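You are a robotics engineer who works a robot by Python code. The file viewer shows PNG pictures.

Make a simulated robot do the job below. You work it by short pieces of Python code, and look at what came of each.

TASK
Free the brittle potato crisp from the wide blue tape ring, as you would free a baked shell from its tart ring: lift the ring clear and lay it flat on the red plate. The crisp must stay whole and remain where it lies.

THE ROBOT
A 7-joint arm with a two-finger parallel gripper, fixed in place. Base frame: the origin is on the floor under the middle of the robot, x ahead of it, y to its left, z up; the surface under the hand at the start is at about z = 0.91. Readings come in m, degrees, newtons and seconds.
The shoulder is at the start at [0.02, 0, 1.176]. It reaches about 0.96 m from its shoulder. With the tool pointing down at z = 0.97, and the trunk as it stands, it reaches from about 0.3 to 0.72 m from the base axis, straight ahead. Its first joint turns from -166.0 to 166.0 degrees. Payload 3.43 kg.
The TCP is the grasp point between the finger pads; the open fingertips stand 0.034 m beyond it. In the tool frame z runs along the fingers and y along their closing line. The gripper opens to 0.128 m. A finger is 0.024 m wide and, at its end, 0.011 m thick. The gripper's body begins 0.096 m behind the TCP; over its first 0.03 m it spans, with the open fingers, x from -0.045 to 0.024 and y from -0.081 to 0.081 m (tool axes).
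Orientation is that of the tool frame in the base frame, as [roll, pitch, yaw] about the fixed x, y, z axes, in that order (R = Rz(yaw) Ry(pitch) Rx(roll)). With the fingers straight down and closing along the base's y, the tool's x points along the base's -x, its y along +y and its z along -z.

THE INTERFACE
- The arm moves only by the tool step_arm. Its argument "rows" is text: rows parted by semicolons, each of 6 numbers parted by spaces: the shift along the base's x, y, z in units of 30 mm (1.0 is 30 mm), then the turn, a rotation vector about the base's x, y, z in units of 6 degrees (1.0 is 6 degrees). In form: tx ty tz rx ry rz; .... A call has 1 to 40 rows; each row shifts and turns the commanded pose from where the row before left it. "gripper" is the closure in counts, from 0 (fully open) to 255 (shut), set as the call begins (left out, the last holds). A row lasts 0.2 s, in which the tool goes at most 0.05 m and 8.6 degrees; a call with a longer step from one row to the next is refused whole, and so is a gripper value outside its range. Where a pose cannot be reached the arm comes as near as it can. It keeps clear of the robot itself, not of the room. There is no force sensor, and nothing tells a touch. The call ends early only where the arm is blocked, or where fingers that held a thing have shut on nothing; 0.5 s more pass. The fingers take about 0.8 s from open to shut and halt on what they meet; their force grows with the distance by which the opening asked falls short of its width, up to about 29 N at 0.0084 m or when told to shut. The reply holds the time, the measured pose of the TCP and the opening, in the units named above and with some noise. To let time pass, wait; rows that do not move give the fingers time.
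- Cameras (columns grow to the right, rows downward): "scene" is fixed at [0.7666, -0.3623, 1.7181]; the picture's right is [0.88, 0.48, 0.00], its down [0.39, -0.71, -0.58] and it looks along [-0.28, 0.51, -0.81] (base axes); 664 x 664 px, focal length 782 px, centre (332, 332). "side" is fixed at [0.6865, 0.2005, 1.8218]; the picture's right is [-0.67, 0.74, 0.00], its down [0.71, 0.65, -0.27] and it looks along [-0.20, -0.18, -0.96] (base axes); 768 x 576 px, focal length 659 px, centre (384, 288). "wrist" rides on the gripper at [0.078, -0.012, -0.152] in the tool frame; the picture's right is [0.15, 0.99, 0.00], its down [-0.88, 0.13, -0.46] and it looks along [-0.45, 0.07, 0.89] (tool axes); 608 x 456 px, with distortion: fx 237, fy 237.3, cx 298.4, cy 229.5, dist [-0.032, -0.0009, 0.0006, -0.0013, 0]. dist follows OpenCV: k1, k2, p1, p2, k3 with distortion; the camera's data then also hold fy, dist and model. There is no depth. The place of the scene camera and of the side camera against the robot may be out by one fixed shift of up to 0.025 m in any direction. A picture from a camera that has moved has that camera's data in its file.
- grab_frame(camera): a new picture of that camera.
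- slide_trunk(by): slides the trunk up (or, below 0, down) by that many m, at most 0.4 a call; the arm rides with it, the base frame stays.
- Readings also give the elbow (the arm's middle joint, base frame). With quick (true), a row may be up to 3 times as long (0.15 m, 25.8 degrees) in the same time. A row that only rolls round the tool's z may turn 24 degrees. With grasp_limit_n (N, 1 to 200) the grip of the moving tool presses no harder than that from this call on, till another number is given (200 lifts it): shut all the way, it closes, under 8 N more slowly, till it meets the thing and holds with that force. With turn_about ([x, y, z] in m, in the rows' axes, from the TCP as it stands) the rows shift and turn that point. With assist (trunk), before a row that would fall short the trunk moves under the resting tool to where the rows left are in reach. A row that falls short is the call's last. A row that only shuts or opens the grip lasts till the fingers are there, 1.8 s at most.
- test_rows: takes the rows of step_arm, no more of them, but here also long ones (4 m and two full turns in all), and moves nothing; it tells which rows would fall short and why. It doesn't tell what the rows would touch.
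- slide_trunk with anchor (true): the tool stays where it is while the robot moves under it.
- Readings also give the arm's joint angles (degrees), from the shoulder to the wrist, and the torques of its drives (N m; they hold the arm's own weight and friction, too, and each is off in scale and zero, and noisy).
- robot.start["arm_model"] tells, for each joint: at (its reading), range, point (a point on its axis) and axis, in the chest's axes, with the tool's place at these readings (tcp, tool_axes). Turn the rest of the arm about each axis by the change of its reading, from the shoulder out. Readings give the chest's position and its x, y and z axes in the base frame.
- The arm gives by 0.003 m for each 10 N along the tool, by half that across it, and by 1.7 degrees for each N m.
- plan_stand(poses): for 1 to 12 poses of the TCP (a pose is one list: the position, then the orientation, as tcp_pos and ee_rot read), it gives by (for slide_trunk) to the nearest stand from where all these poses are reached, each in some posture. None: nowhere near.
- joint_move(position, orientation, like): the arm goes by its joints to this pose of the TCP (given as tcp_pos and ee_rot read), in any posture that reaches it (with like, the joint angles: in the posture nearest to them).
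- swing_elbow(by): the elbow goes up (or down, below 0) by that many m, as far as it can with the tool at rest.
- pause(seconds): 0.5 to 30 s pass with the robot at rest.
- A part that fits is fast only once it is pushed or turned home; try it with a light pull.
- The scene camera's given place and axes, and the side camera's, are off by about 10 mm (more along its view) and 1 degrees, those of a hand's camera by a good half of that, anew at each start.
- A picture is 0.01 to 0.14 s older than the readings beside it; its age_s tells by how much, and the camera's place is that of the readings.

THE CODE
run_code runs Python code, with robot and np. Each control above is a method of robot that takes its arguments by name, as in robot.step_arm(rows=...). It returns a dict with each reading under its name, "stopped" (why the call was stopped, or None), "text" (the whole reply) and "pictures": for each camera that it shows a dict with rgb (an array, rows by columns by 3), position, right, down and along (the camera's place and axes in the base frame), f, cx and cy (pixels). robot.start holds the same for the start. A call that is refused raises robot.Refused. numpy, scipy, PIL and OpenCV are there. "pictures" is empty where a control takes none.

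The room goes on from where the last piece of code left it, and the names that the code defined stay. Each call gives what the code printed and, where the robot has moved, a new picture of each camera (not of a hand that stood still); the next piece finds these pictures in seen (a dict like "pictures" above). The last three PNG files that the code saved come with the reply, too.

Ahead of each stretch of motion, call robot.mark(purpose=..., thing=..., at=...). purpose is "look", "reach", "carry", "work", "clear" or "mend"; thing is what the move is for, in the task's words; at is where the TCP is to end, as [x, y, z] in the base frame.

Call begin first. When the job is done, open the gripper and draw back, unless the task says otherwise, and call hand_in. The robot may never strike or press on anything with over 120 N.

Request:
begin()

```text
The code runs in /workdir/runs/start0.
t: 0.0
tcp_pos: [0.4793, 0.0553, 1.1575]
ee_rot: [179.9, 0.1, -180.0]
grip_width: 0.128
joint angles: [-7.1, 14.9, -0.2, 98.5, 0.1, 66.6, 6.9]
joint torques: [0.36, -14.69, 0.51, -8.87, -0.21, 0.21, -0.05]
elbow: [0.1439, 0.0174, 1.5116]
trunk travel left (down, up): [-0.24, 0.085]
chest position: [-0.0003, -0.0002, 1.1762]
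chest axes: [[1.0, 0.0, 0.0], [0.0, 1.0, 0.0], [0.0, 0.0, 1.0]]
at 0 s; pictures: scene, wrist, side
```

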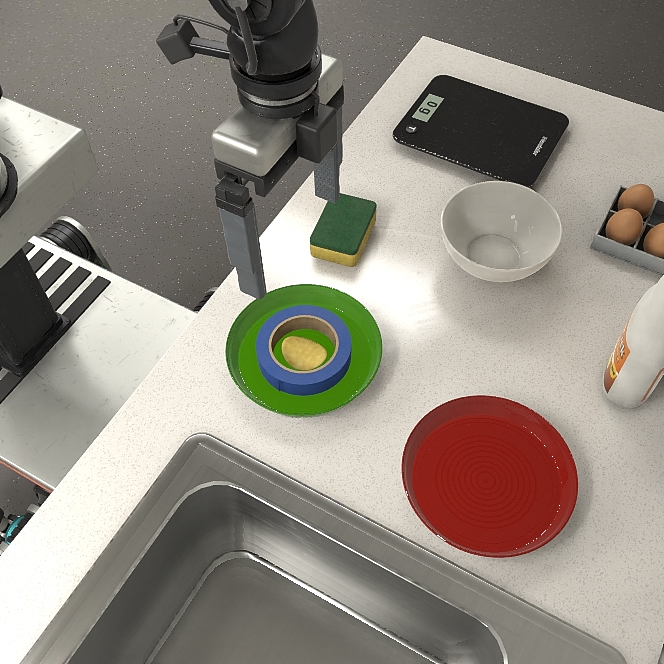

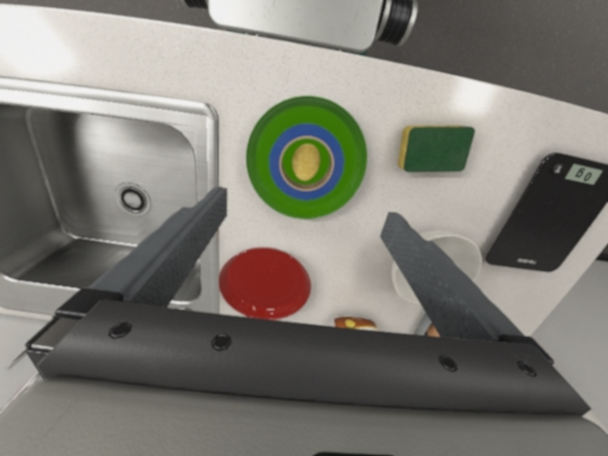

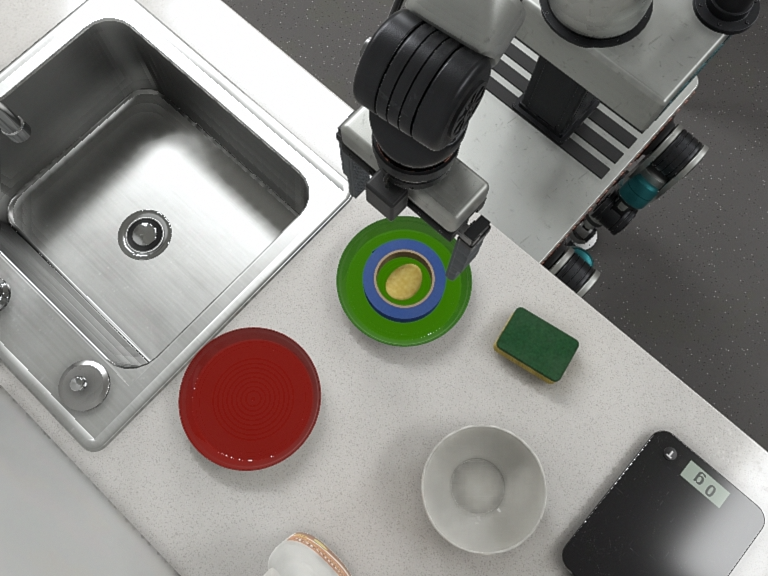

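```python
from PIL import Image
import cv2
S=robot.start
print(S.keys())
P=S['pictures']
for k,v in P.items():
    print(k,{a:(b if a!='rgb' else b.shape) for a,b in v.items()})
def crop(pic,box,s,name):
    im=Image.fromarray(pic['rgb']).crop(box)
    im=im.resize((im.width*s,im.height*s),Image.BICUBIC); im.save(name)
crop(P['scene'],(214,265,394,425),6,'a.png')
crop(P['side'],(324,200,484,360),6,'b.png')
crop(P['wrist'],(227,77,387,237),6,'c.png')
print(S['arm_model'])
```

```text
dict_keys(['stopped', 'text', 't', 'tcp_pos', 'ee_rot', 'grip_width', 'joint angles', 'joint torques', 'elbow', 'trunk travel left (down, up)', 'chest position', 'chest axes', 'pictures', 'arm_model'])
scene {'position': array([ 0.7666, -0.3623,  1.7181]), 'right': array([0.8773, 0.4799, 0.    ]), 'down': array([ 0.3901, -0.7131, -0.5825]), 'along': array([-0.2795,  0.511 , -0.8129]), 'f': 782.5, 'cx': 332.0, 'cy': 332.0, 'age_s': 0.035, 'rgb': (664, 664, 3)}
wrist {'position': array([0.4016, 0.0442, 1.3117]), 'right': array([-1.457e-01,  9.893e-01, -5.000e-04]), 'down': array([0.8807, 0.13  , 0.4554]), 'along': array([ 0.4507,  0.066 , -0.8902]), 'f': 237.0, 'cx': 298.4, 'cy': 229.5, 'fy': 237.3, 'dist': array([-0.032 , -0.0009,  0.0006, -0.0013,  0.    ]), 'model': 'radial', 'age_s': 0.05, 'rgb': (456, 608, 3)}
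side {'position': array([0.6865, 0.2005, 1.8218]), 'right': array([-0.6746,  0.7382,  0.    ]), 'down': array([ 0.7116,  0.6504, -0.2657]), 'along': array([-0.1961, -0.1792, -0.9641]), 'f': 659.3, 'cx': 384.0, 'cy': 288.0, 'age_s': 0.029, 'rgb': (576, 768, 3)}
{'at': [-7.07, 14.9, -0.2, 98.47, 0.05, 66.63, 6.85], 'range': [[-164.0, 164.0], [-84.0, 118.0], [-147.0, 147.0], [2.0, 147.0], [-164.0, 164.0], [-115.0, 115.0], [-172.0, 172.0]], 'point': [[0.02, 0.0, -0.15], [0.02, 0.0, 0.0], [0.0476, 0.0034, 0.1044], [0.1464, 0.0156, 0.3386], [0.2627, 0.0296, 0.3272], [0.4796, 0.0556, 0.2328], [0.4796, 0.0556, 0.1628]], 'axis': [[0.0, 0.0, -1.0], [-0.1231, 0.9924, 0.0], [0.2552, 0.0317, 0.9664], [-0.1197, 0.9928, -0.0009], [0.9114, 0.1095, -0.3967], [-0.1193, 0.9929, -0.0001], [0.0, -0.0001, -1.0]], 'slides': [False, False, False, False, False, False, False], 'tcp': [0.4796, 0.0556, -0.0182], 'tool_axes': [[-1.0, 0.0, 0.0], [0.0, 1.0, -0.0001], [0.0, -0.0001, -1.0]]}
at 0 s; pictures: a.png, b.png, c.png
```

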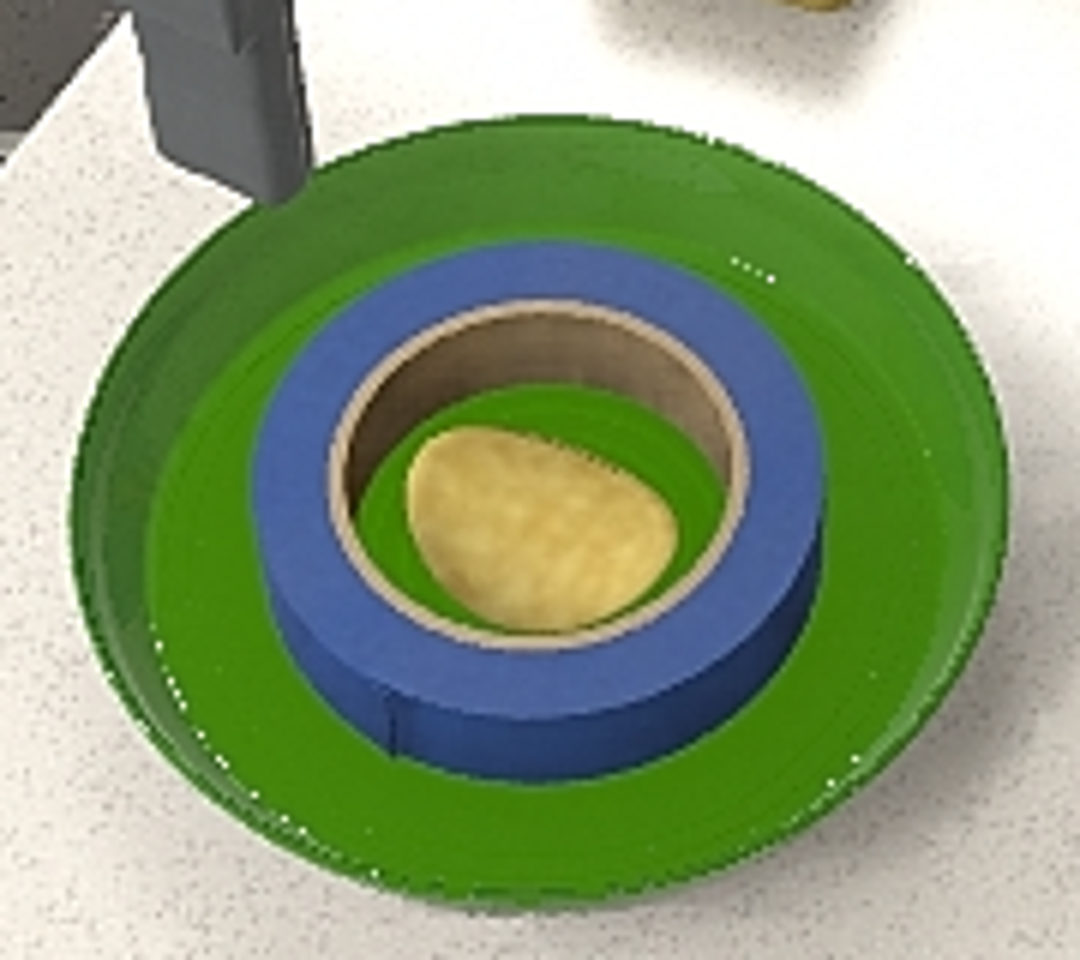

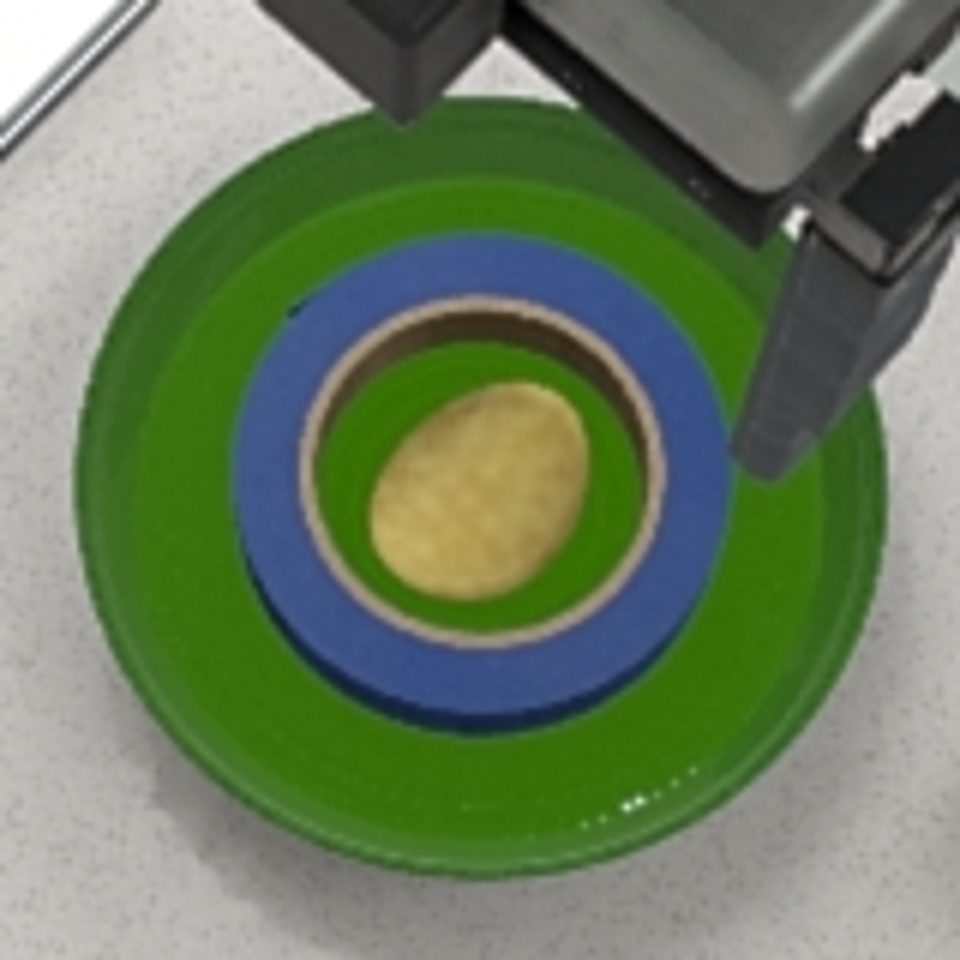

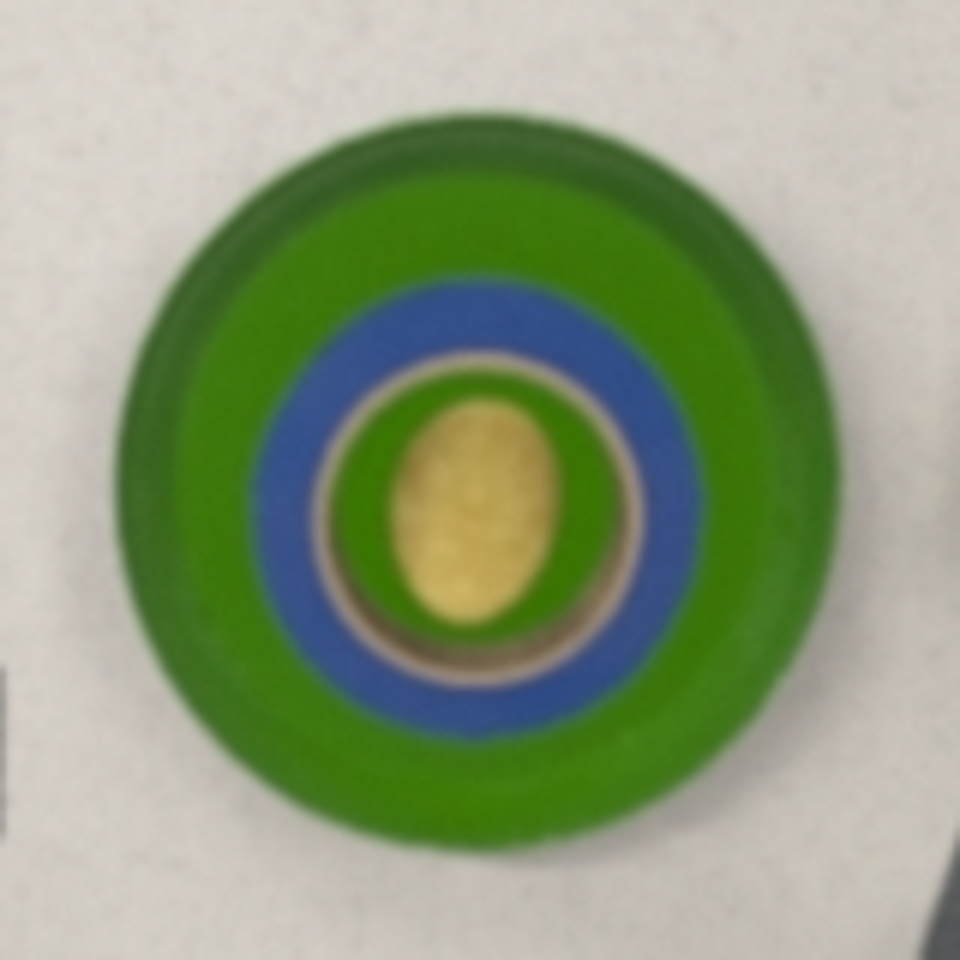

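```python
from scipy.optimize import least_squares
from scipy.spatial.transform import Rotation as Rot
from scipy import ndimage as ndi
np.set_printoptions(precision=4,suppress=True)
def Rc(p): 
    M=np.array([p['right'],p['down'],p['along']],float)
    u,_,vt=np.linalg.svd(M); return u@vt
def K(p): return np.array([[p['f'],0,p['cx']],[0,p.get('fy',p['f']),p['cy']],[0,0,1.]])
def rays(p,uv):
    uv=np.asarray(uv,float).reshape(-1,1,2)
    n=cv2.undistortPoints(uv,K(p),np.array(p.get('dist',np.zeros(5)),float)).reshape(-1,2)
    return np.c_[n,np.ones(len(n))]@Rc(p)
def proj(p,X):
    X=np.asarray(X,float).reshape(-1,3)
    c=(X-p['position'])@Rc(p).T
    return cv2.projectPoints(c,np.zeros(3),np.zeros(3),K(p),np.array(p.get('dist',np.zeros(5)),float))[0].reshape(-1,2)
def onz(p,uv,z):
    d=rays(p,uv); t=(z-p['position'][2])/d[:,2]
    return p['position']+d*t[:,None]
def fitc(xy):
    A=np.c_[2*xy,np.ones(len(xy))]; s=np.linalg.lstsq(A,(xy**2).sum(1),rcond=None)[0]
    r=least_squares(lambda q:np.linalg.norm(xy-q[:2],axis=1)-q[2],[s[0],s[1],np.sqrt(s[2]+s[0]**2+s[1]**2)],loss='soft_l1',f_scale=0.0005)
    return r.x,np.std(r.fun)
# average several frames
def avg(cam,n=6):
    fs=[robot.grab_frame(camera=cam)['pictures'][cam] for i in range(n)]
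    p=dict(fs[0]); p['rgbf']=np.mean([f['rgb'].astype(float) for f in fs],0); p['rgb']=p['rgbf'].round().astype(np.uint8)
    for k in ['position','right','down','along']: p[k]=np.mean([f[k] for f in fs],0)
    return p
A0={c:avg(c) for c in ['scene','side','wrist']}
def radial(p,c,r0,r1,feat,sign,n=120):
    F=feat(p['rgbf']); out=[]
    for a in np.linspace(0,2*np.pi,n,endpoint=False):
        rr=np.arange(r0,r1,0.0002)
        X=np.c_[c[0]+rr*np.cos(a),c[1]+rr*np.sin(a),np.full(len(rr),c[2])]
        uv=proj(p,X)
        v=ndi.map_coordinates(F,[uv[:,1],uv[:,0]],order=1)
        g=sign*ndi.gaussian_filter1d(v,3,order=1,mode='nearest')
        i=np.argmax(g); out.append([*uv[i],g[i],a])
    return np.array(out)
blue=lambda im:im[...,2]-im[...,0]
blueg=lambda im:im[...,2]-im[...,1]
cen={'scene':(214+540/6-.5,265+476/6-.5),'side':(324+483/6-.5,200+472/6-.5),'wrist':(227+478/6-.5,77+520/6-.5)}
E={}
for c,p in A0.items():
    for z in [0.94]:
        c0=onz(p,cen[c],z)[0]
        e1=radial(p,c0,0.036,0.048,blue,1); e2=radial(p,c0,0.05,0.066,blueg,-1)
        E[c]=(e1,e2)
    for z in [0.93,0.94,0.95]:
        print(c,z,fitc(onz(p,e1[:,:2],z)[:,:2]),fitc(onz(p,e2[:,:2],z)[:,:2]))
crop(A0['scene'],(190,60,370,320),4,'a.png')
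crop(A0['side'],(320,90,510,290),5,'b.png')
crop(A0['wrist'],(130,150,470,330),4,'c.png')
```

```text
scene 0.93 (array([0.4725, 0.1017, 0.0433]), np.float64(0.0003059335272591446)) (array([0.4729, 0.1015, 0.0595]), np.float64(0.0025393604913943593))
scene 0.94 (array([0.4762, 0.0958, 0.0428]), np.float64(0.00030204845521992926)) (array([0.4766, 0.0956, 0.0587]), np.float64(0.0025065183013867967))
scene 0.95 (array([0.48  , 0.0899, 0.0422]), np.float64(0.00029816351132158766)) (array([0.4804, 0.0897, 0.058 ]), np.float64(0.0024736750218095475))
side 0.93 (array([0.4752, 0.0453, 0.0431]), np.float64(0.00015033282963501304)) (array([0.4769, 0.0464, 0.0603]), np.float64(0.0011406330459533436))
side 0.94 (array([0.4776, 0.047 , 0.0426]), np.float64(0.0001486466470121712)) (array([0.4793, 0.0481, 0.0596]), np.float64(0.0011277474070718182))
side 0.95 (array([0.48  , 0.0488, 0.0421]), np.float64(0.00014696048670772858)) (array([0.4816, 0.0498, 0.0589]), np.float64(0.0011148634933496996))
wrist 0.93 (array([0.4781, 0.0677, 0.0438]), np.float64(0.00014884411659570103)) (array([0.4777, 0.0675, 0.0598]), np.float64(0.00033775707564201283))
wrist 0.94 (array([0.4761, 0.0671, 0.0426]), np.float64(0.0001449429816711759)) (array([0.4757, 0.0669, 0.0583]), np.float64(0.0003288931925809634))
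wrist 0.95 (array([0.4741, 0.0665, 0.0415]), np.float64(0.000141042011585193)) (array([0.4737, 0.0663, 0.0567]), np.float64(0.00032003058704824607))
at 0 s; pictures: a.png, b.png, c.png
```

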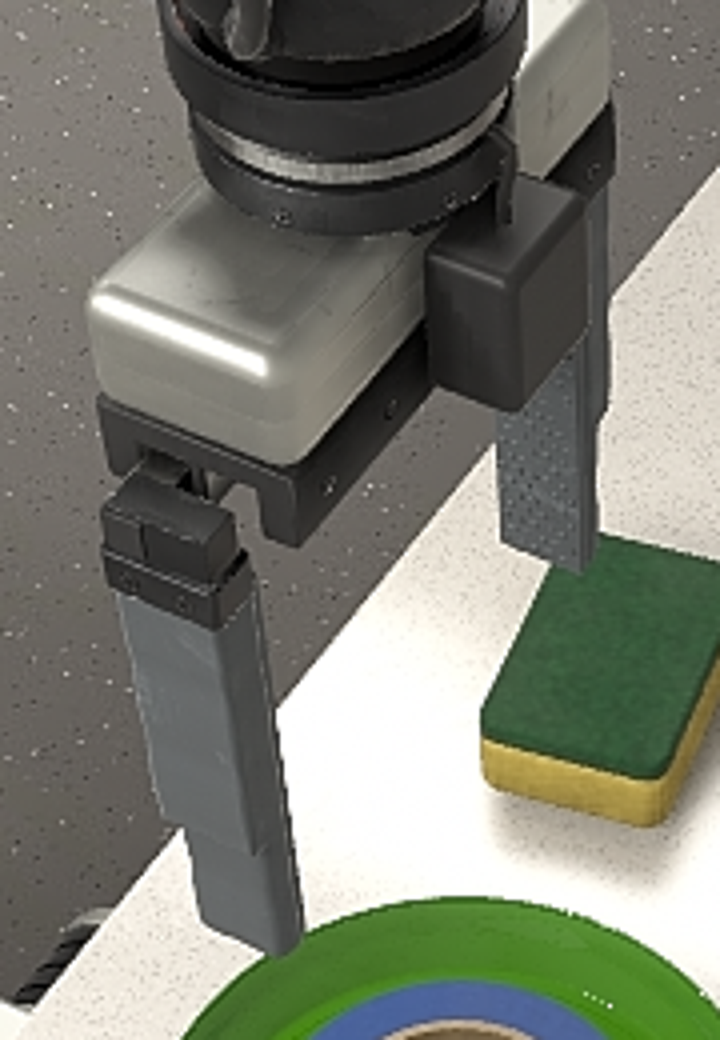

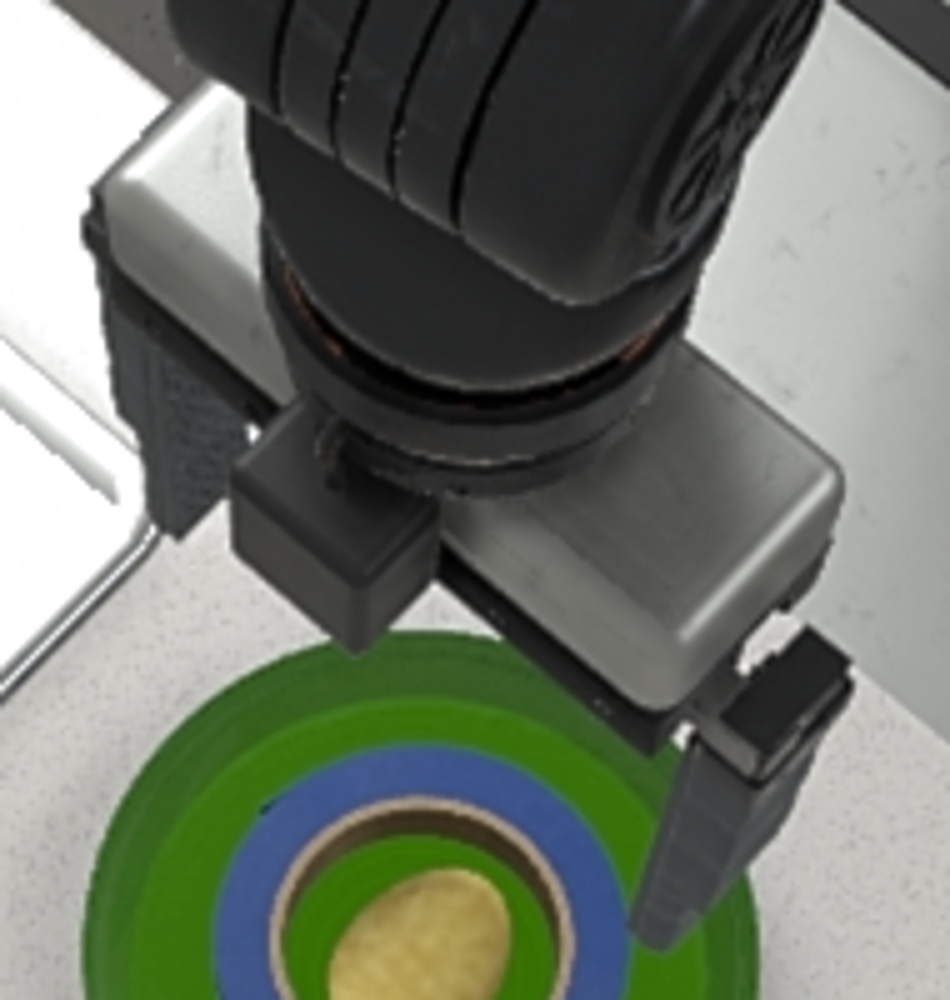

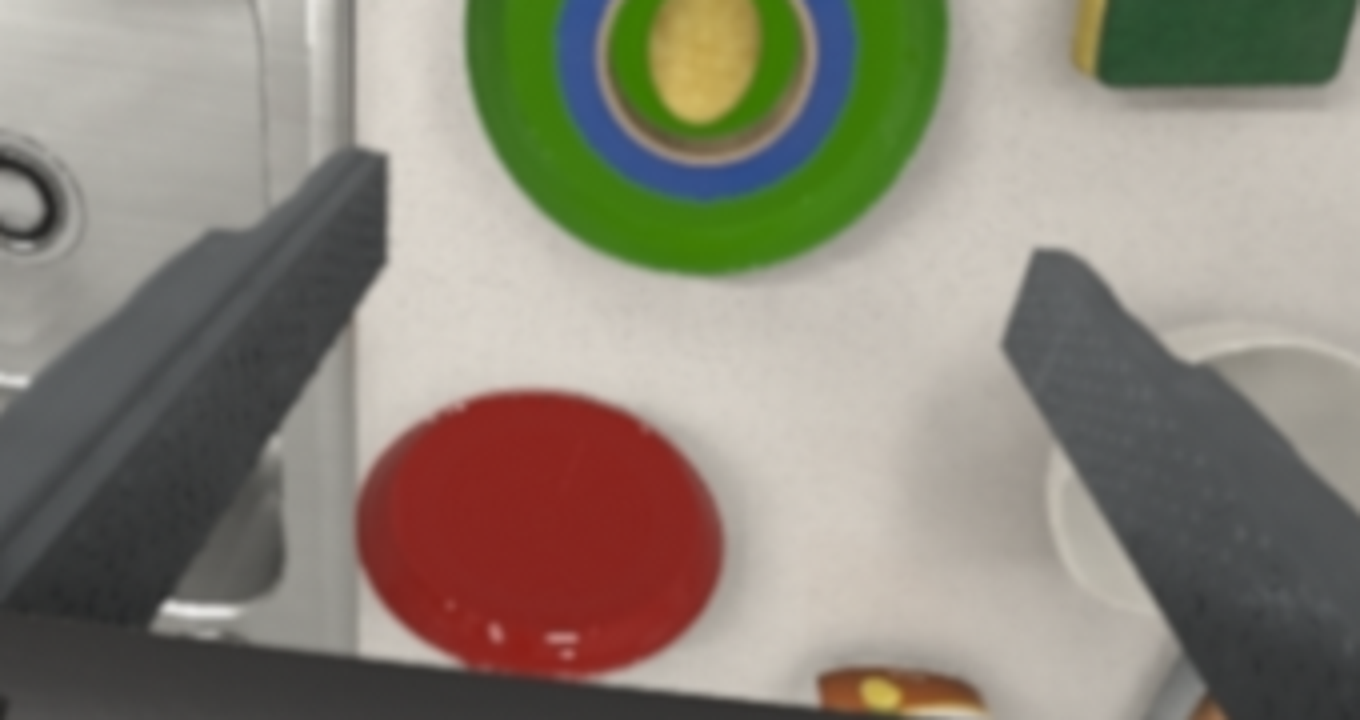

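```python
def Rt(r): return Rot.from_euler('xyz',r,degrees=True).as_matrix()
tcp0=np.array([0.4795,0.0555,1.1577]); R0=Rt([180,0,180])
def px(o,s,q): return np.array(o)+np.array(q)/s-0.5
tips={'wrist':[((.012,-.064,.034),px((130,150),4,(388,155))),((-.012,-.064,.034),px((130,150),4,(387,262))),((.012,.064,.034),px((130,150),4,(1035,249))),((-.012,.064,.034),px((130,150),4,(1001,345)))],
'scene':[((.012,.064,.034),px((190,60),4,(502,542))),((-.012,.064,.034),px((190,60),4,(583,574))),((-.012,-.064,.034),px((190,60),4,(305,938)))],
'side':[((-.012,-.064,.034),px((320,90),5,(178,540))),((-.012,.064,.034),px((320,90),5,(630,932)))]}
for c in tips:
    for t,uv in tips[c]: print(c,t,uv,proj(A0[c],tcp0+R0@np.array(t))[0])
print(A0['wrist']['position'],R0.T@(A0['wrist']['position']-tcp0))
green=lambda im:-im[...,2]
redf=lambda im:-im[...,1]
cg={'scene':(304,350),'side':(404,281),'wrist':(306.5,160)}
cr={'scene':(489,474),'side':(250,398),'wrist':(265,287)}
G={};Rd={}
for c,p in A0.items():
    c0=onz(p,cg[c],0.935)[0]
    for it in range(2):
        e=radial(p,c0,0.085,0.108,green,-1); f,s=fitc(onz(p,e[:,:2],0.935)[:,:2]); c0[:2]=f[:2]
    G[c]=e; print(c,'green',f,s)
    c0=onz(p,cr[c],0.935)[0]
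    for it in range(3):
        e=radial(p,c0,0.083,0.11,redf,-1); f,s=fitc(onz(p,e[:,:2],0.935)[:,:2]); c0[:2]=f[:2]
    Rd[c]=e; print(c,'red',f,s)
crop(A0['scene'],(390,380,590,570),5,'a.png')
crop(A0['side'],(165,315,335,485),6,'b.png')
```

```text
wrist (0.012, -0.064, 0.034) [226.5  188.25] [223.1595 187.4592]
wrist (-0.012, -0.064, 0.034) [226.25 215.  ] [223.0295 214.114 ]
wrist (0.012, 0.064, 0.034) [388.25 211.75] [374.2504 208.7002]
wrist (-0.012, 0.064, 0.034) [379.75 235.75] [366.6004 233.217 ]
scene (0.012, 0.064, 0.034) [315. 195.] [301.9754 222.2269]
scene (-0.012, 0.064, 0.034) [335.25 203.  ] [322.1606 230.4001]
scene (-0.012, -0.064, 0.034) [265.75 294.  ] [256.4103 317.8415]
side (-0.012, -0.064, 0.034) [355.1 197.5] [363.9807 209.4223]
side (-0.012, 0.064, 0.034) [445.5 275.9] [449.1793 282.5625]
[0.4016 0.0442 1.3117] [ 0.0779 -0.0113 -0.154 ]
scene green [0.4768 0.0957 0.0958] 0.0018125352080995362
scene red [0.737  0.0486 0.0959] 0.0020545433140965424
side green [0.4777 0.0472 0.0952] 0.002736058699681764
side red [0.7382 0.0044 0.0949] 0.00019734844226533573
wrist green [0.4757 0.0672 0.0941] 0.0002260368272773821
wrist red [0.7315 0.0231 0.0933] 0.0019310312694992434
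at 0 s; pictures: a.png, b.png
```

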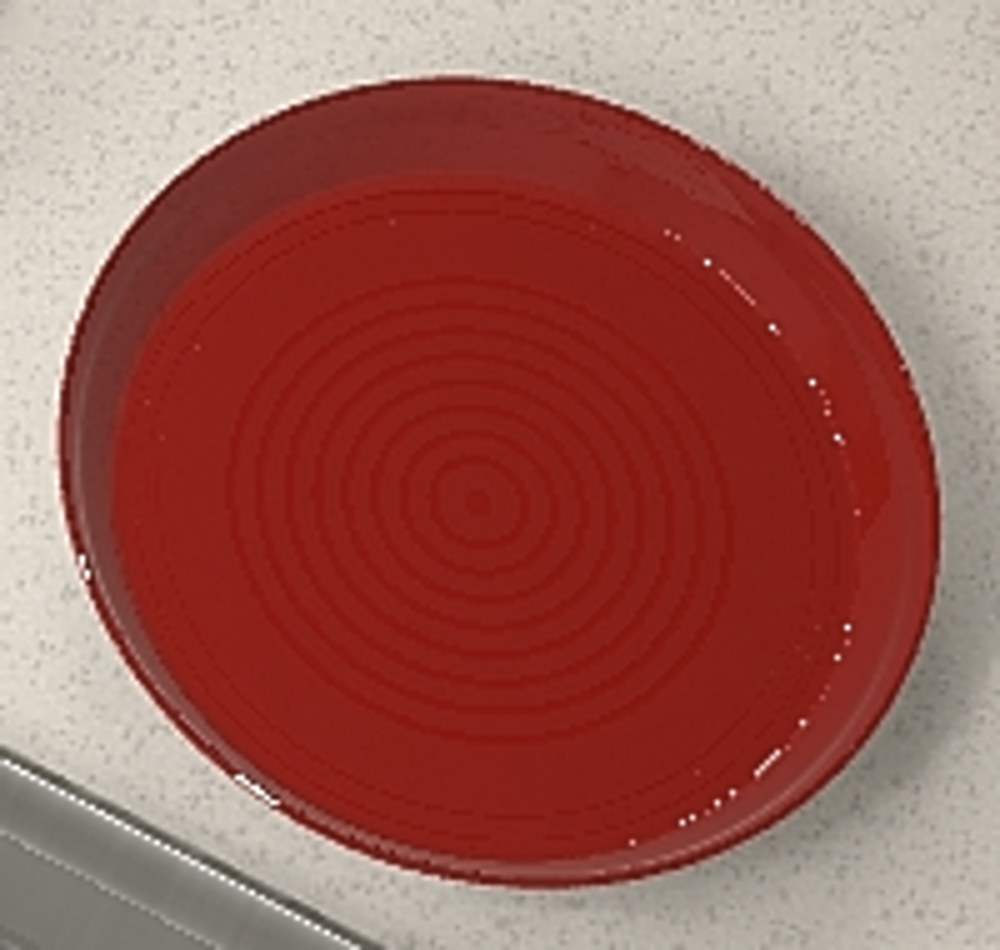

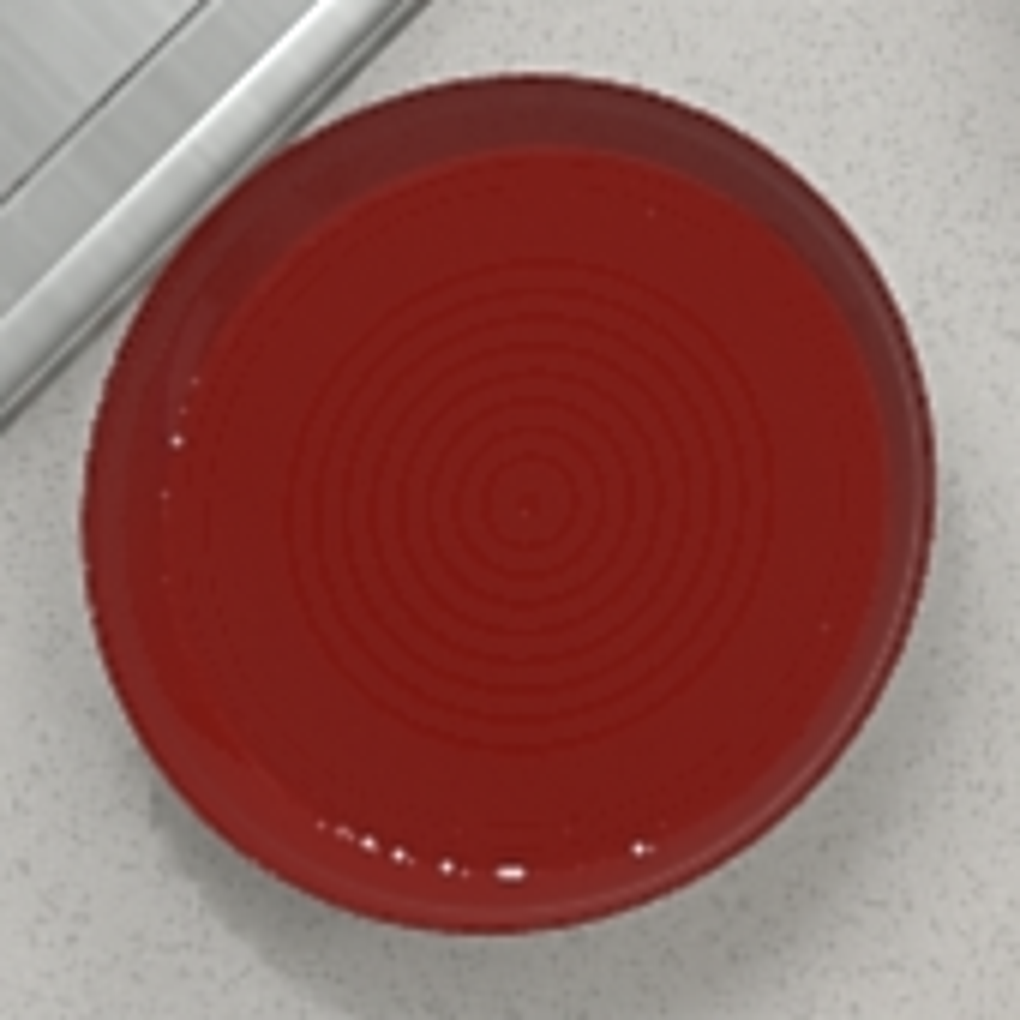

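```python
def corr(p,q):
    # q: shift (3) and rotation (3) in camera axes
    R=Rc(p); o=dict(p); o['position']=p['position']+R.T@q[:3]
    R2=Rot.from_rotvec(q[3:6]).as_matrix()@R
    o['right'],o['down'],o['along']=R2
    return o
def inl(p,e,z,th=0.0008):
    xy=onz(p,e[:,:2],z)[:,:2]; f,_=fitc(xy)
    return e[np.abs(np.linalg.norm(xy-f[:2],axis=1)-f[2])<th,:2]
cams=['scene','side','wrist']
circ_obs=[] # (cam, pic, circle name, uv)
for c in cams:
    p=A0[c]
    circ_obs+= [(c,p,'rin',inl(p,E[c][0],.94)),(c,p,'green',inl(p,G[c],.935)),(c,p,'red',inl(p,Rd[c],.935,0.0012))]
tip_obs=[(c,A0[c],tcp0+R0@np.array(t),uv) for c in tips for t,uv in tips[c]]
pt_obs=[('scene',A0['scene'],'redc',px((390,380),5,(478,502))),('side',A0['side'],'redc',px((165,315),6,(528,503)))]
C0={'rin':[.476,.06,.94,.0425],'green':[.476,.06,.935,.095],'red':[.735,.02,.935,.095]}
P0={'redc':[.735,.02,.915]}
def BA(zprior=0.004,verbose=True):
    cn=list(C0); pn=list(P0)
    x0=np.r_[np.zeros(18),np.concatenate([C0[k] for k in cn]),np.concatenate([P0[k] for k in pn])]
    def un(x):
        q={c:x[6*i:6*i+6] for i,c in enumerate(cams)}
        C={k:x[18+4*i:22+4*i] for i,k in enumerate(cn)}
        o=18+4*len(cn); Pp={k:x[o+3*i:o+3*i+3] for i,k in enumerate(pn)}
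        return q,C,Pp
    def res(x,show=False):
        q,C,Pp=un(x); r=[]
        for c in cams:
            s=np.r_[.018,.018,.025,[np.radians(1)]*3] if c!='wrist' else np.r_[.006,.006,.012,[np.radians(.6)]*3]
            r.append(q[c]/s)
        for c,p,k,uv in circ_obs:
            pc=corr(p,q[c]); X=onz(pc,uv,C[k][2]); d=np.linalg.norm(X-pc['position'],axis=1)
            e=(np.linalg.norm(X[:,:2]-C[k][:2],axis=1)-C[k][3])/d*p['f']
            if show: print(c,k,e.mean().round(2),e.std().round(2))
            r.append(e/0.25*np.sqrt(3/len(e)))
        for c,p,X,uv in tip_obs:
            e=proj(corr(p,q[c]),X)[0]-uv
            if show: print(c,'tip',e)
            r.append(e/0.8)
        for c,p,k,uv in pt_obs:
            e=proj(corr(p,q[c]),Pp[k])[0]-uv
            if show: print(c,k,e)
            r.append(e/0.6)
        r.append([(C['green'][2]-C['red'][2])/0.002,(Pp['redc'][2]-0.915)/zprior])
        return np.concatenate(r)
    s=least_squares(res,x0,x_scale=0.01)
    res(s.x,verbose)
    sd=np.sqrt(np.diag(np.linalg.inv(s.jac.T@s.jac)))
    print(un(s.x)); print('sd',un(sd)[1:], 'cost',s.cost)
    return un(s.x)
q,C,Pp=BA(0.05)
q,C,Pp=BA(0.004,False)
```

```text
scene rin -0.17 0.12
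scene green 0.03 0.19
scene red 0.08 0.22
side rin 0.01 0.11
side green 0.03 0.18
side red -0.14 0.13
wrist rin 0.21 0.09
wrist green -0.08 0.12
wrist red 0.05 0.31
wrist tip [ 0.1023 -1.0287]
wrist tip [-0.0438  0.7392]
wrist tip [ 0.1612 -1.0325]
wrist tip [-0.4611  0.8734]
scene tip [-0.5828 -0.2202]
scene tip [0.1257 0.1784]
scene tip [ 0.6466 -0.3237]
side tip [-0.0887  0.7203]
side tip [-0.4542 -0.3422]
scene redc [0.201  0.0581]
side redc [ 0.1464 -0.2107]
({'scene': array([0.0046, 0.0064, 0.03  , 0.021 , 0.0231, 0.0013]), 'side': array([ 0.0028,  0.003 ,  0.0403,  0.0058, -0.0079,  0.0004]), 'wrist': array([-0.0074, -0.0043,  0.0137,  0.0097, -0.0023,  0.0042])}, {'rin': array([0.4795, 0.06  , 0.9437, 0.0404]), 'green': array([0.4795, 0.0601, 0.9378, 0.0903]), 'red': array([0.7269, 0.0191, 0.9376, 0.0903])}, {'redc': array([0.7268, 0.0189, 0.9152])})
sd ({'rin': array([0.0008, 0.0007, 0.0018, 0.0002]), 'green': array([0.0008, 0.0008, 0.002 , 0.0005]), 'red': array([0.0017, 0.0012, 0.0023, 0.0006])}, {'redc': array([0.0018, 0.0014, 0.003 ])}) cost 19.764167571094067
({'scene': array([0.0046, 0.0064, 0.0299, 0.0211, 0.0231, 0.0012]), 'side': array([ 0.0028,  0.003 ,  0.0402,  0.0059, -0.0079,  0.0004]), 'wrist': array([-0.0074, -0.0043,  0.0137,  0.0096, -0.0023,  0.0042])}, {'rin': array([0.4795, 0.06  , 0.9437, 0.0404]), 'green': array([0.4795, 0.0601, 0.9378, 0.0903]), 'red': array([0.7269, 0.0191, 0.9376, 0.0903])}, {'redc': array([0.7268, 0.0189, 0.9151])})
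sd ({'rin': array([0.0008, 0.0007, 0.0017, 0.0002]), 'green': array([0.0008, 0.0008, 0.0017, 0.0005]), 'red': array([0.0016, 0.0012, 0.002 , 0.0005])}, {'redc': array([0.0017, 0.0014, 0.0024])}) cost 19.765208272126866
at 0 s; pictures: none, as the robot has not moved
```

```python
from PIL import ImageDraw
def overlay(p,box,s,circs,name,pts=[]):
    im=Image.fromarray(p['rgb']).crop(box); im=im.resize((im.width*s,im.height*s),Image.BICUBIC); d=ImageDraw.Draw(im)
    a=np.linspace(0,2*np.pi,72,endpoint=False)
    for (x,y,z,r),col in circs:
        uv=(proj(p,np.c_[x+r*np.cos(a),y+r*np.sin(a),np.full(72,z)])+.5-box[:2])*s
        for u,v in uv: d.ellipse([u-1.5,v-1.5,u+1.5,v+1.5],fill=col)
    for X in pts:
        u,v=(proj(p,X)[0]+.5-box[:2])*s; d.ellipse([u-3,v-3,u+3,v+3],outline='red')
    im.save(name)
B0={c:corr(A0[c],q[c]) for c in cams}
print(fitc(onz(B0['wrist'],E['wrist'][1][:,:2],C['rin'][2])[:,:2]))
x,y,z,r=C['rin']
cs=[((x,y,z,.0553),'white'),((x,y,z-.025,.0553),'yellow'),((x,y,z,.038),'white'),((x,y,z-.025,.038),'yellow'),((x,y,z-.025,.077),'magenta')]
overlay(B0['scene'],(214,265,394,425),6,cs,'a.png')
overlay(B0['side'],(324,200,484,360),6,cs,'b.png')
overlay(B0['wrist'],(227,77,387,237),6,cs,'c.png')
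def rows_of(pts,start):
    d=np.diff(np.vstack([start,pts]),axis=0)/0.03
    return '; '.join('%.4f %.4f %.4f 0 0 0'%tuple(v) for v in d)
print(robot.test_rows(rows=rows_of([[.4795,.06,1.0],[.4795,.06,.958],[.4795,.06,1.02],[.727,.019,1.02],[.727,.019,.958],[.727,.019,1.08]],tcp0))['text'])
print(robot.plan_stand(poses=[[.4795,.06,.958,180,0,180],[.727,.019,.958,180,0,180],[.727,.019,1.08,180,0,180]])['text'])
```

```text
(array([0.4791, 0.0598, 0.0556]), np.float64(0.0003348008592294969))
would fall short: row 6 (row 6: the arm is stretched; short by 0.058 m and 0.0 degrees; the last pose is in reach with the trunk moved by 0.05 m; with assist the robot looks for a place from which the rows are in reach)
by: None
at 0 s; pictures: scene, wrist, side, a.png, b.png, c.png
```

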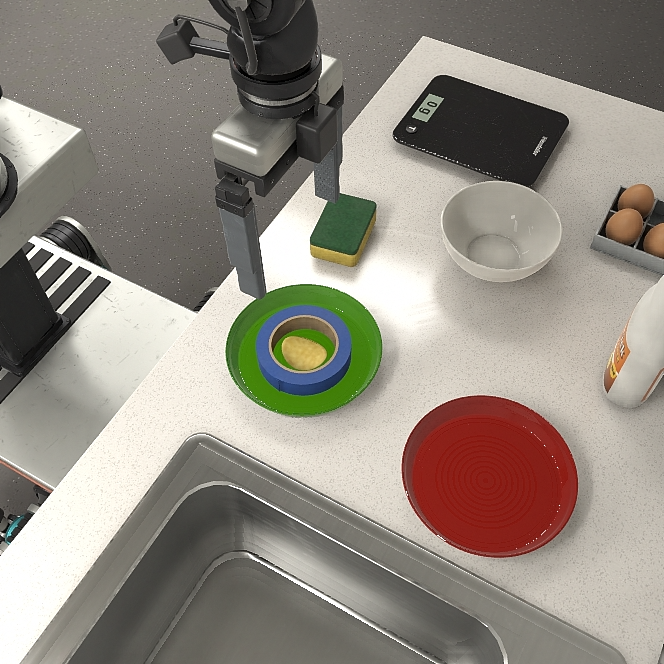

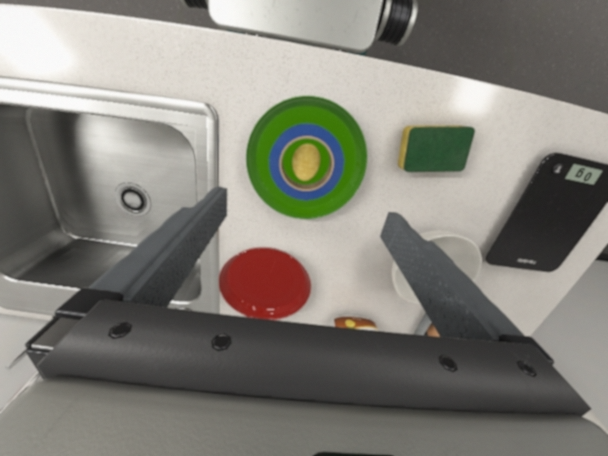

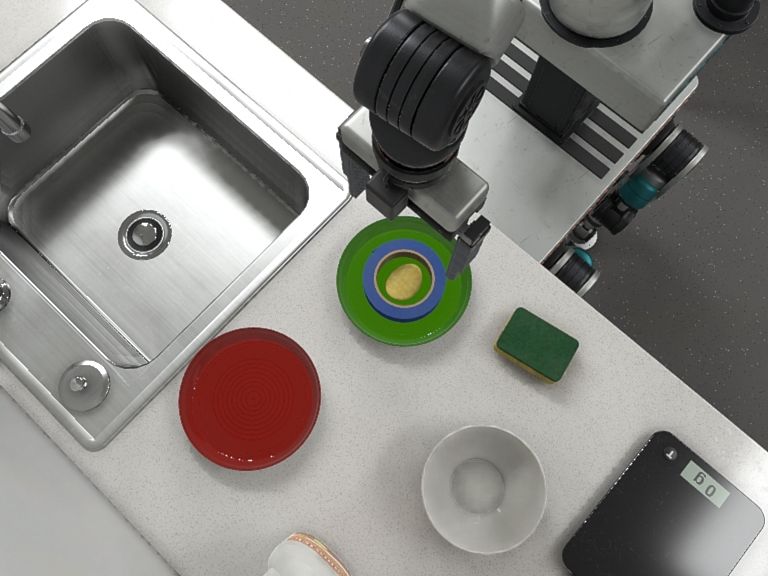

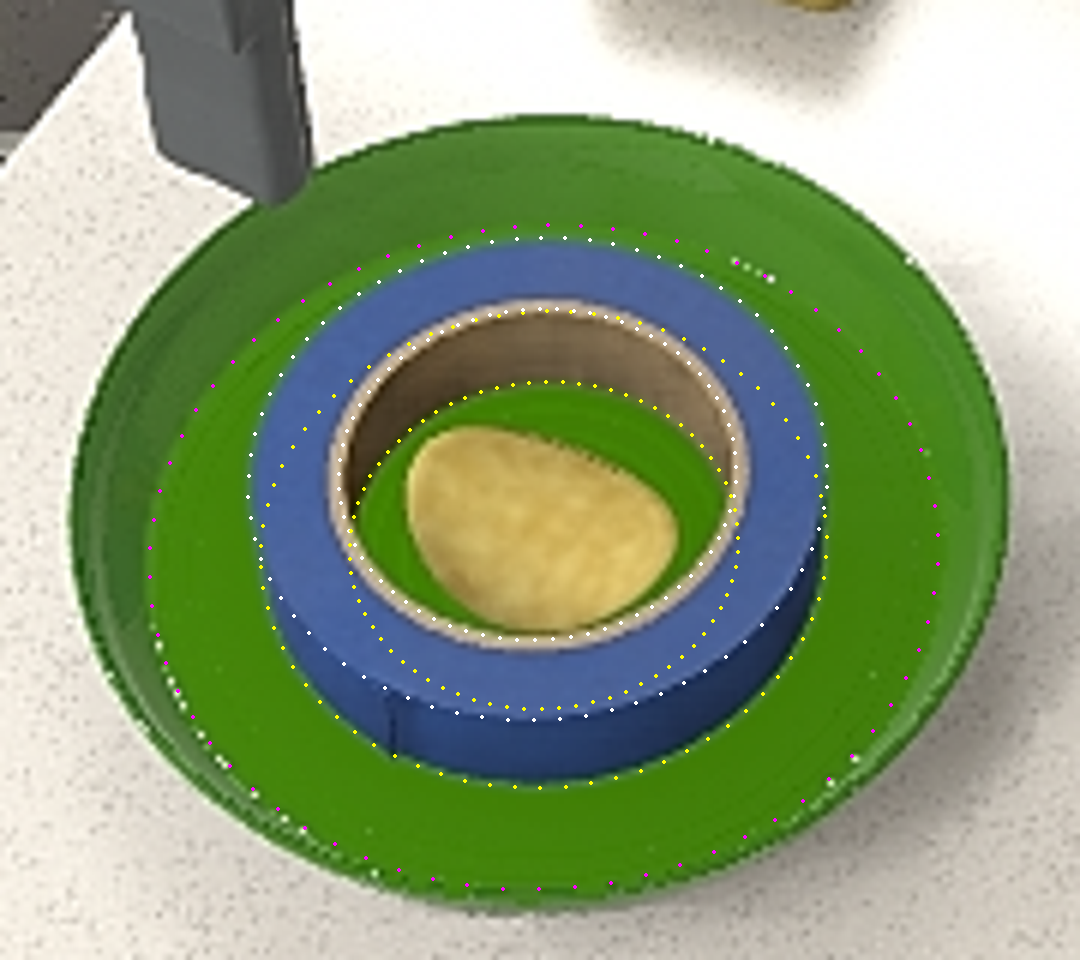

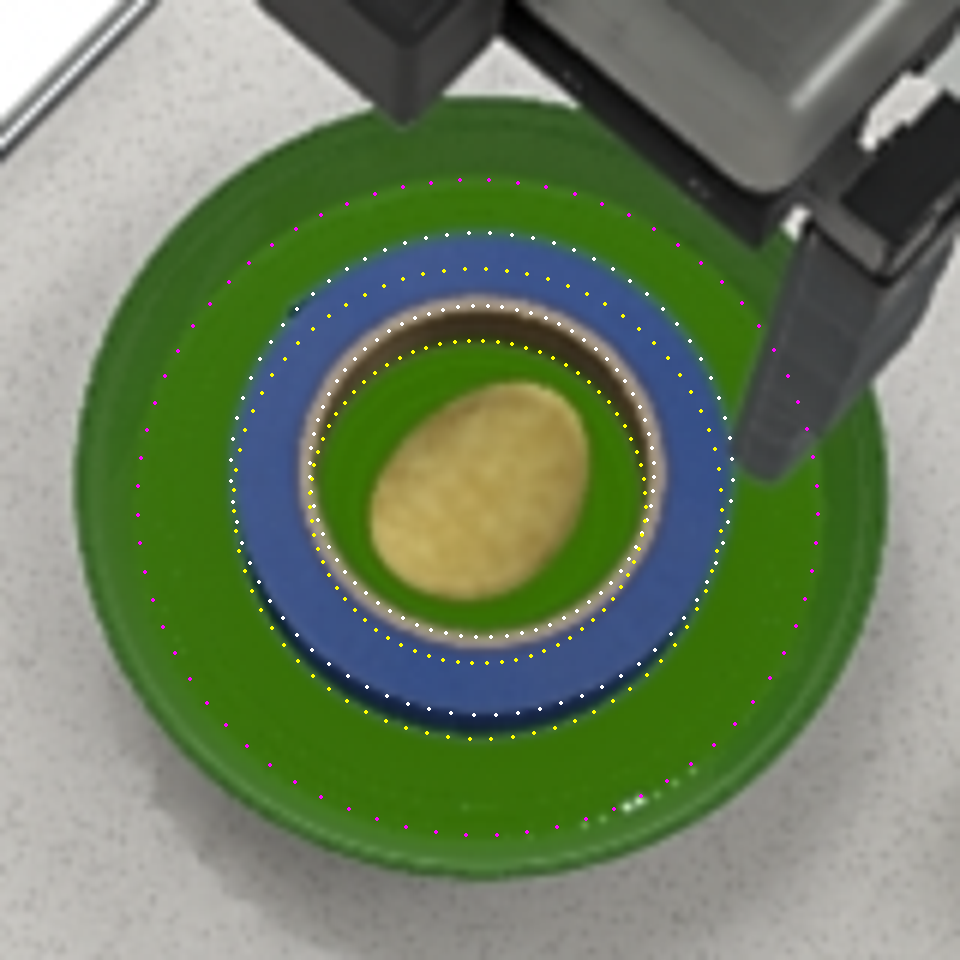

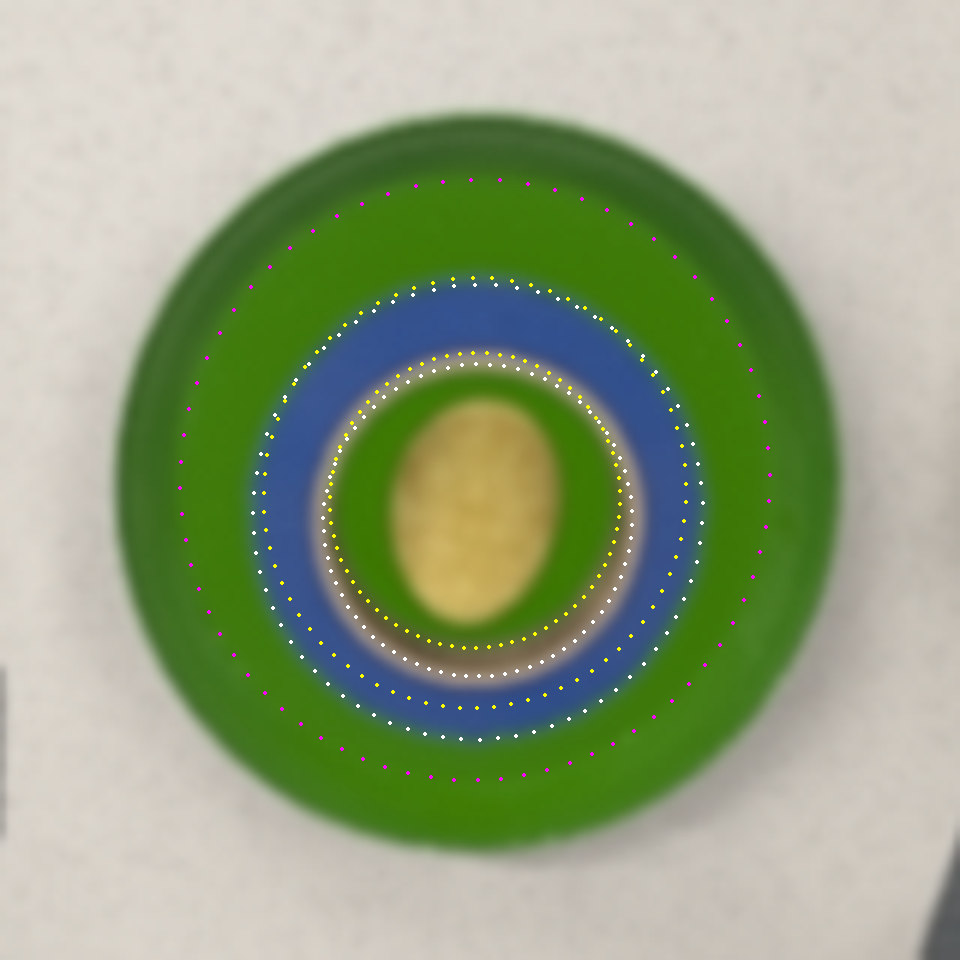

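```python
def prof(n):
    t=np.arange(n+1)/n; s=0.5-0.5*np.cos(np.pi*t); return np.diff(s)
def seg(d,rv=(0,0,0),n=6):
    return [np.r_[np.array(d)*w/0.03,np.array(rv)*w/6] for w in prof(n)]
def txt(rs): return '; '.join(' '.join('%.4f'%v for v in r) for r in rs)
cmd=tcp0.copy()
pre=np.array([0.476,0.060,0.998])
t=[np.r_[(pre-cmd)/.03,0,-8/6,0]]
pp=np.array([pre,[.476,.06,.959],[.476,.06,1.02],[.7235,.019,1.02],[.7235,.019,.957],[.7235,.019,1.02],[.69,.019,1.11]])
t+=[np.r_[v/.03,0,0,0] for v in np.diff(pp,axis=0)]
tr=robot.test_rows(rows=txt(t))['text']; print(tr)
if 'would fall short: row' not in tr:
    robot.mark(purpose='reach',thing='blue tape ring',at=[0.476,0.060,0.959])
    r=robot.step_arm(rows=txt(seg(pre-cmd,(0,-8,0),8)),gripper=0); cmd=pre.copy()
    print(r['text'])
```

```text
every row is in reach
t: 2.1
tcp_pos: [0.4758, 0.0609, 0.9983]
ee_rot: [179.9, 7.9, 179.9]
grip_width: 0.128
joint angles: [-8.4, 23.1, -0.4, 117.2, -1.6, 31.9, 9.4]
joint torques: [0.28, -14.96, 0.39, -6.82, -0.2, -0.09, -0.04]
elbow: [0.1932, 0.0258, 1.4944]
joints allow a turn about the tool's z of: [220.0, -230.0]
trunk travel left (down, up): [-0.24, 0.085]
chest position: [-0.0003, -0.0001, 1.1762]
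chest axes: [[1.0, 0.0, 0.0], [0.0, 1.0, -0.0001], [0.0, 0.0001, 1.0]]
at 2 s; pictures: scene, wrist, side
```

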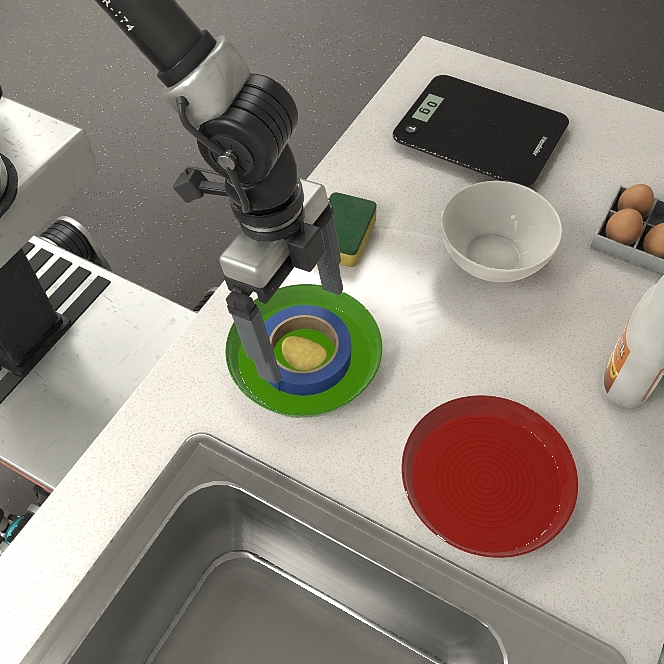

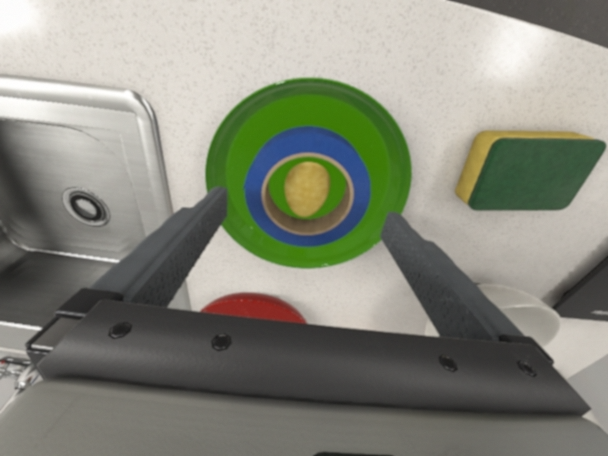

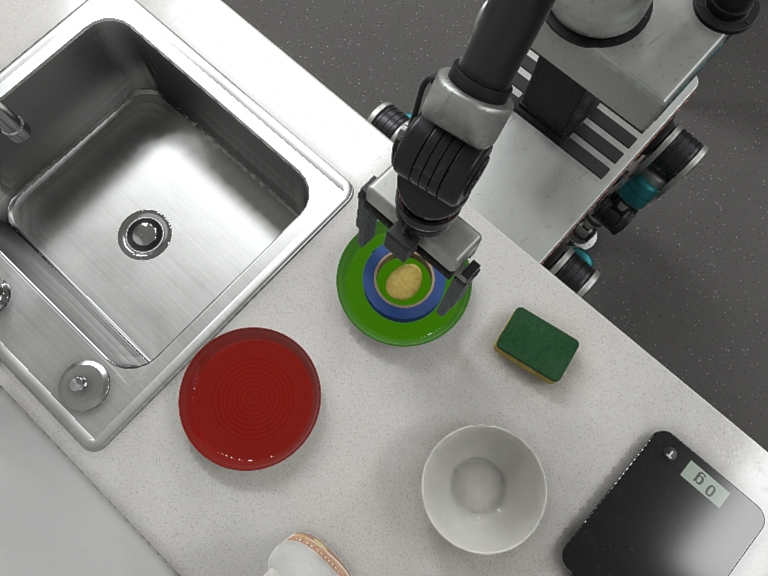

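```python
A1={c:avg(c) for c in cams}
g=robot.grab_frame(camera='wrist'); print(g['text'])
B1={c:corr(A1[c],q[c]) for c in cams}
p=B1['wrist']
e1=radial(p,C['rin'][:3],0.036,0.046,blue,1); eg=radial(p,C['green'][:3],0.084,0.098,green,-1)
print(fitc(onz(p,e1[:,:2],C['rin'][2])[:,:2]),fitc(onz(p,inl(p,eg,C['green'][2]),C['green'][2])[:,:2]))
tcp1=np.array(r['tcp_pos']); R1=Rt(r['ee_rot'])
corn=[tcp1+R1@np.array([a,b,.034]) for a in(-.012,.012) for b in(-.064,.064)]
overlay(B1['scene'],(214,255,394,415),6,cs[:1],'a.png',corn)
overlay(B1['side'],(324,200,484,360),6,cs[:1],'b.png',corn)
overlay(B1['wrist'],(187,67,427,277),4,cs,'c.png',corn)
```

```text
taken
(array([0.4778, 0.059 , 0.0397]), np.float64(7.504154380461203e-05)) (array([0.4781, 0.0591, 0.0889]), np.float64(0.0001623612204183092))
at 2 s; pictures: a.png, b.png, c.png
```

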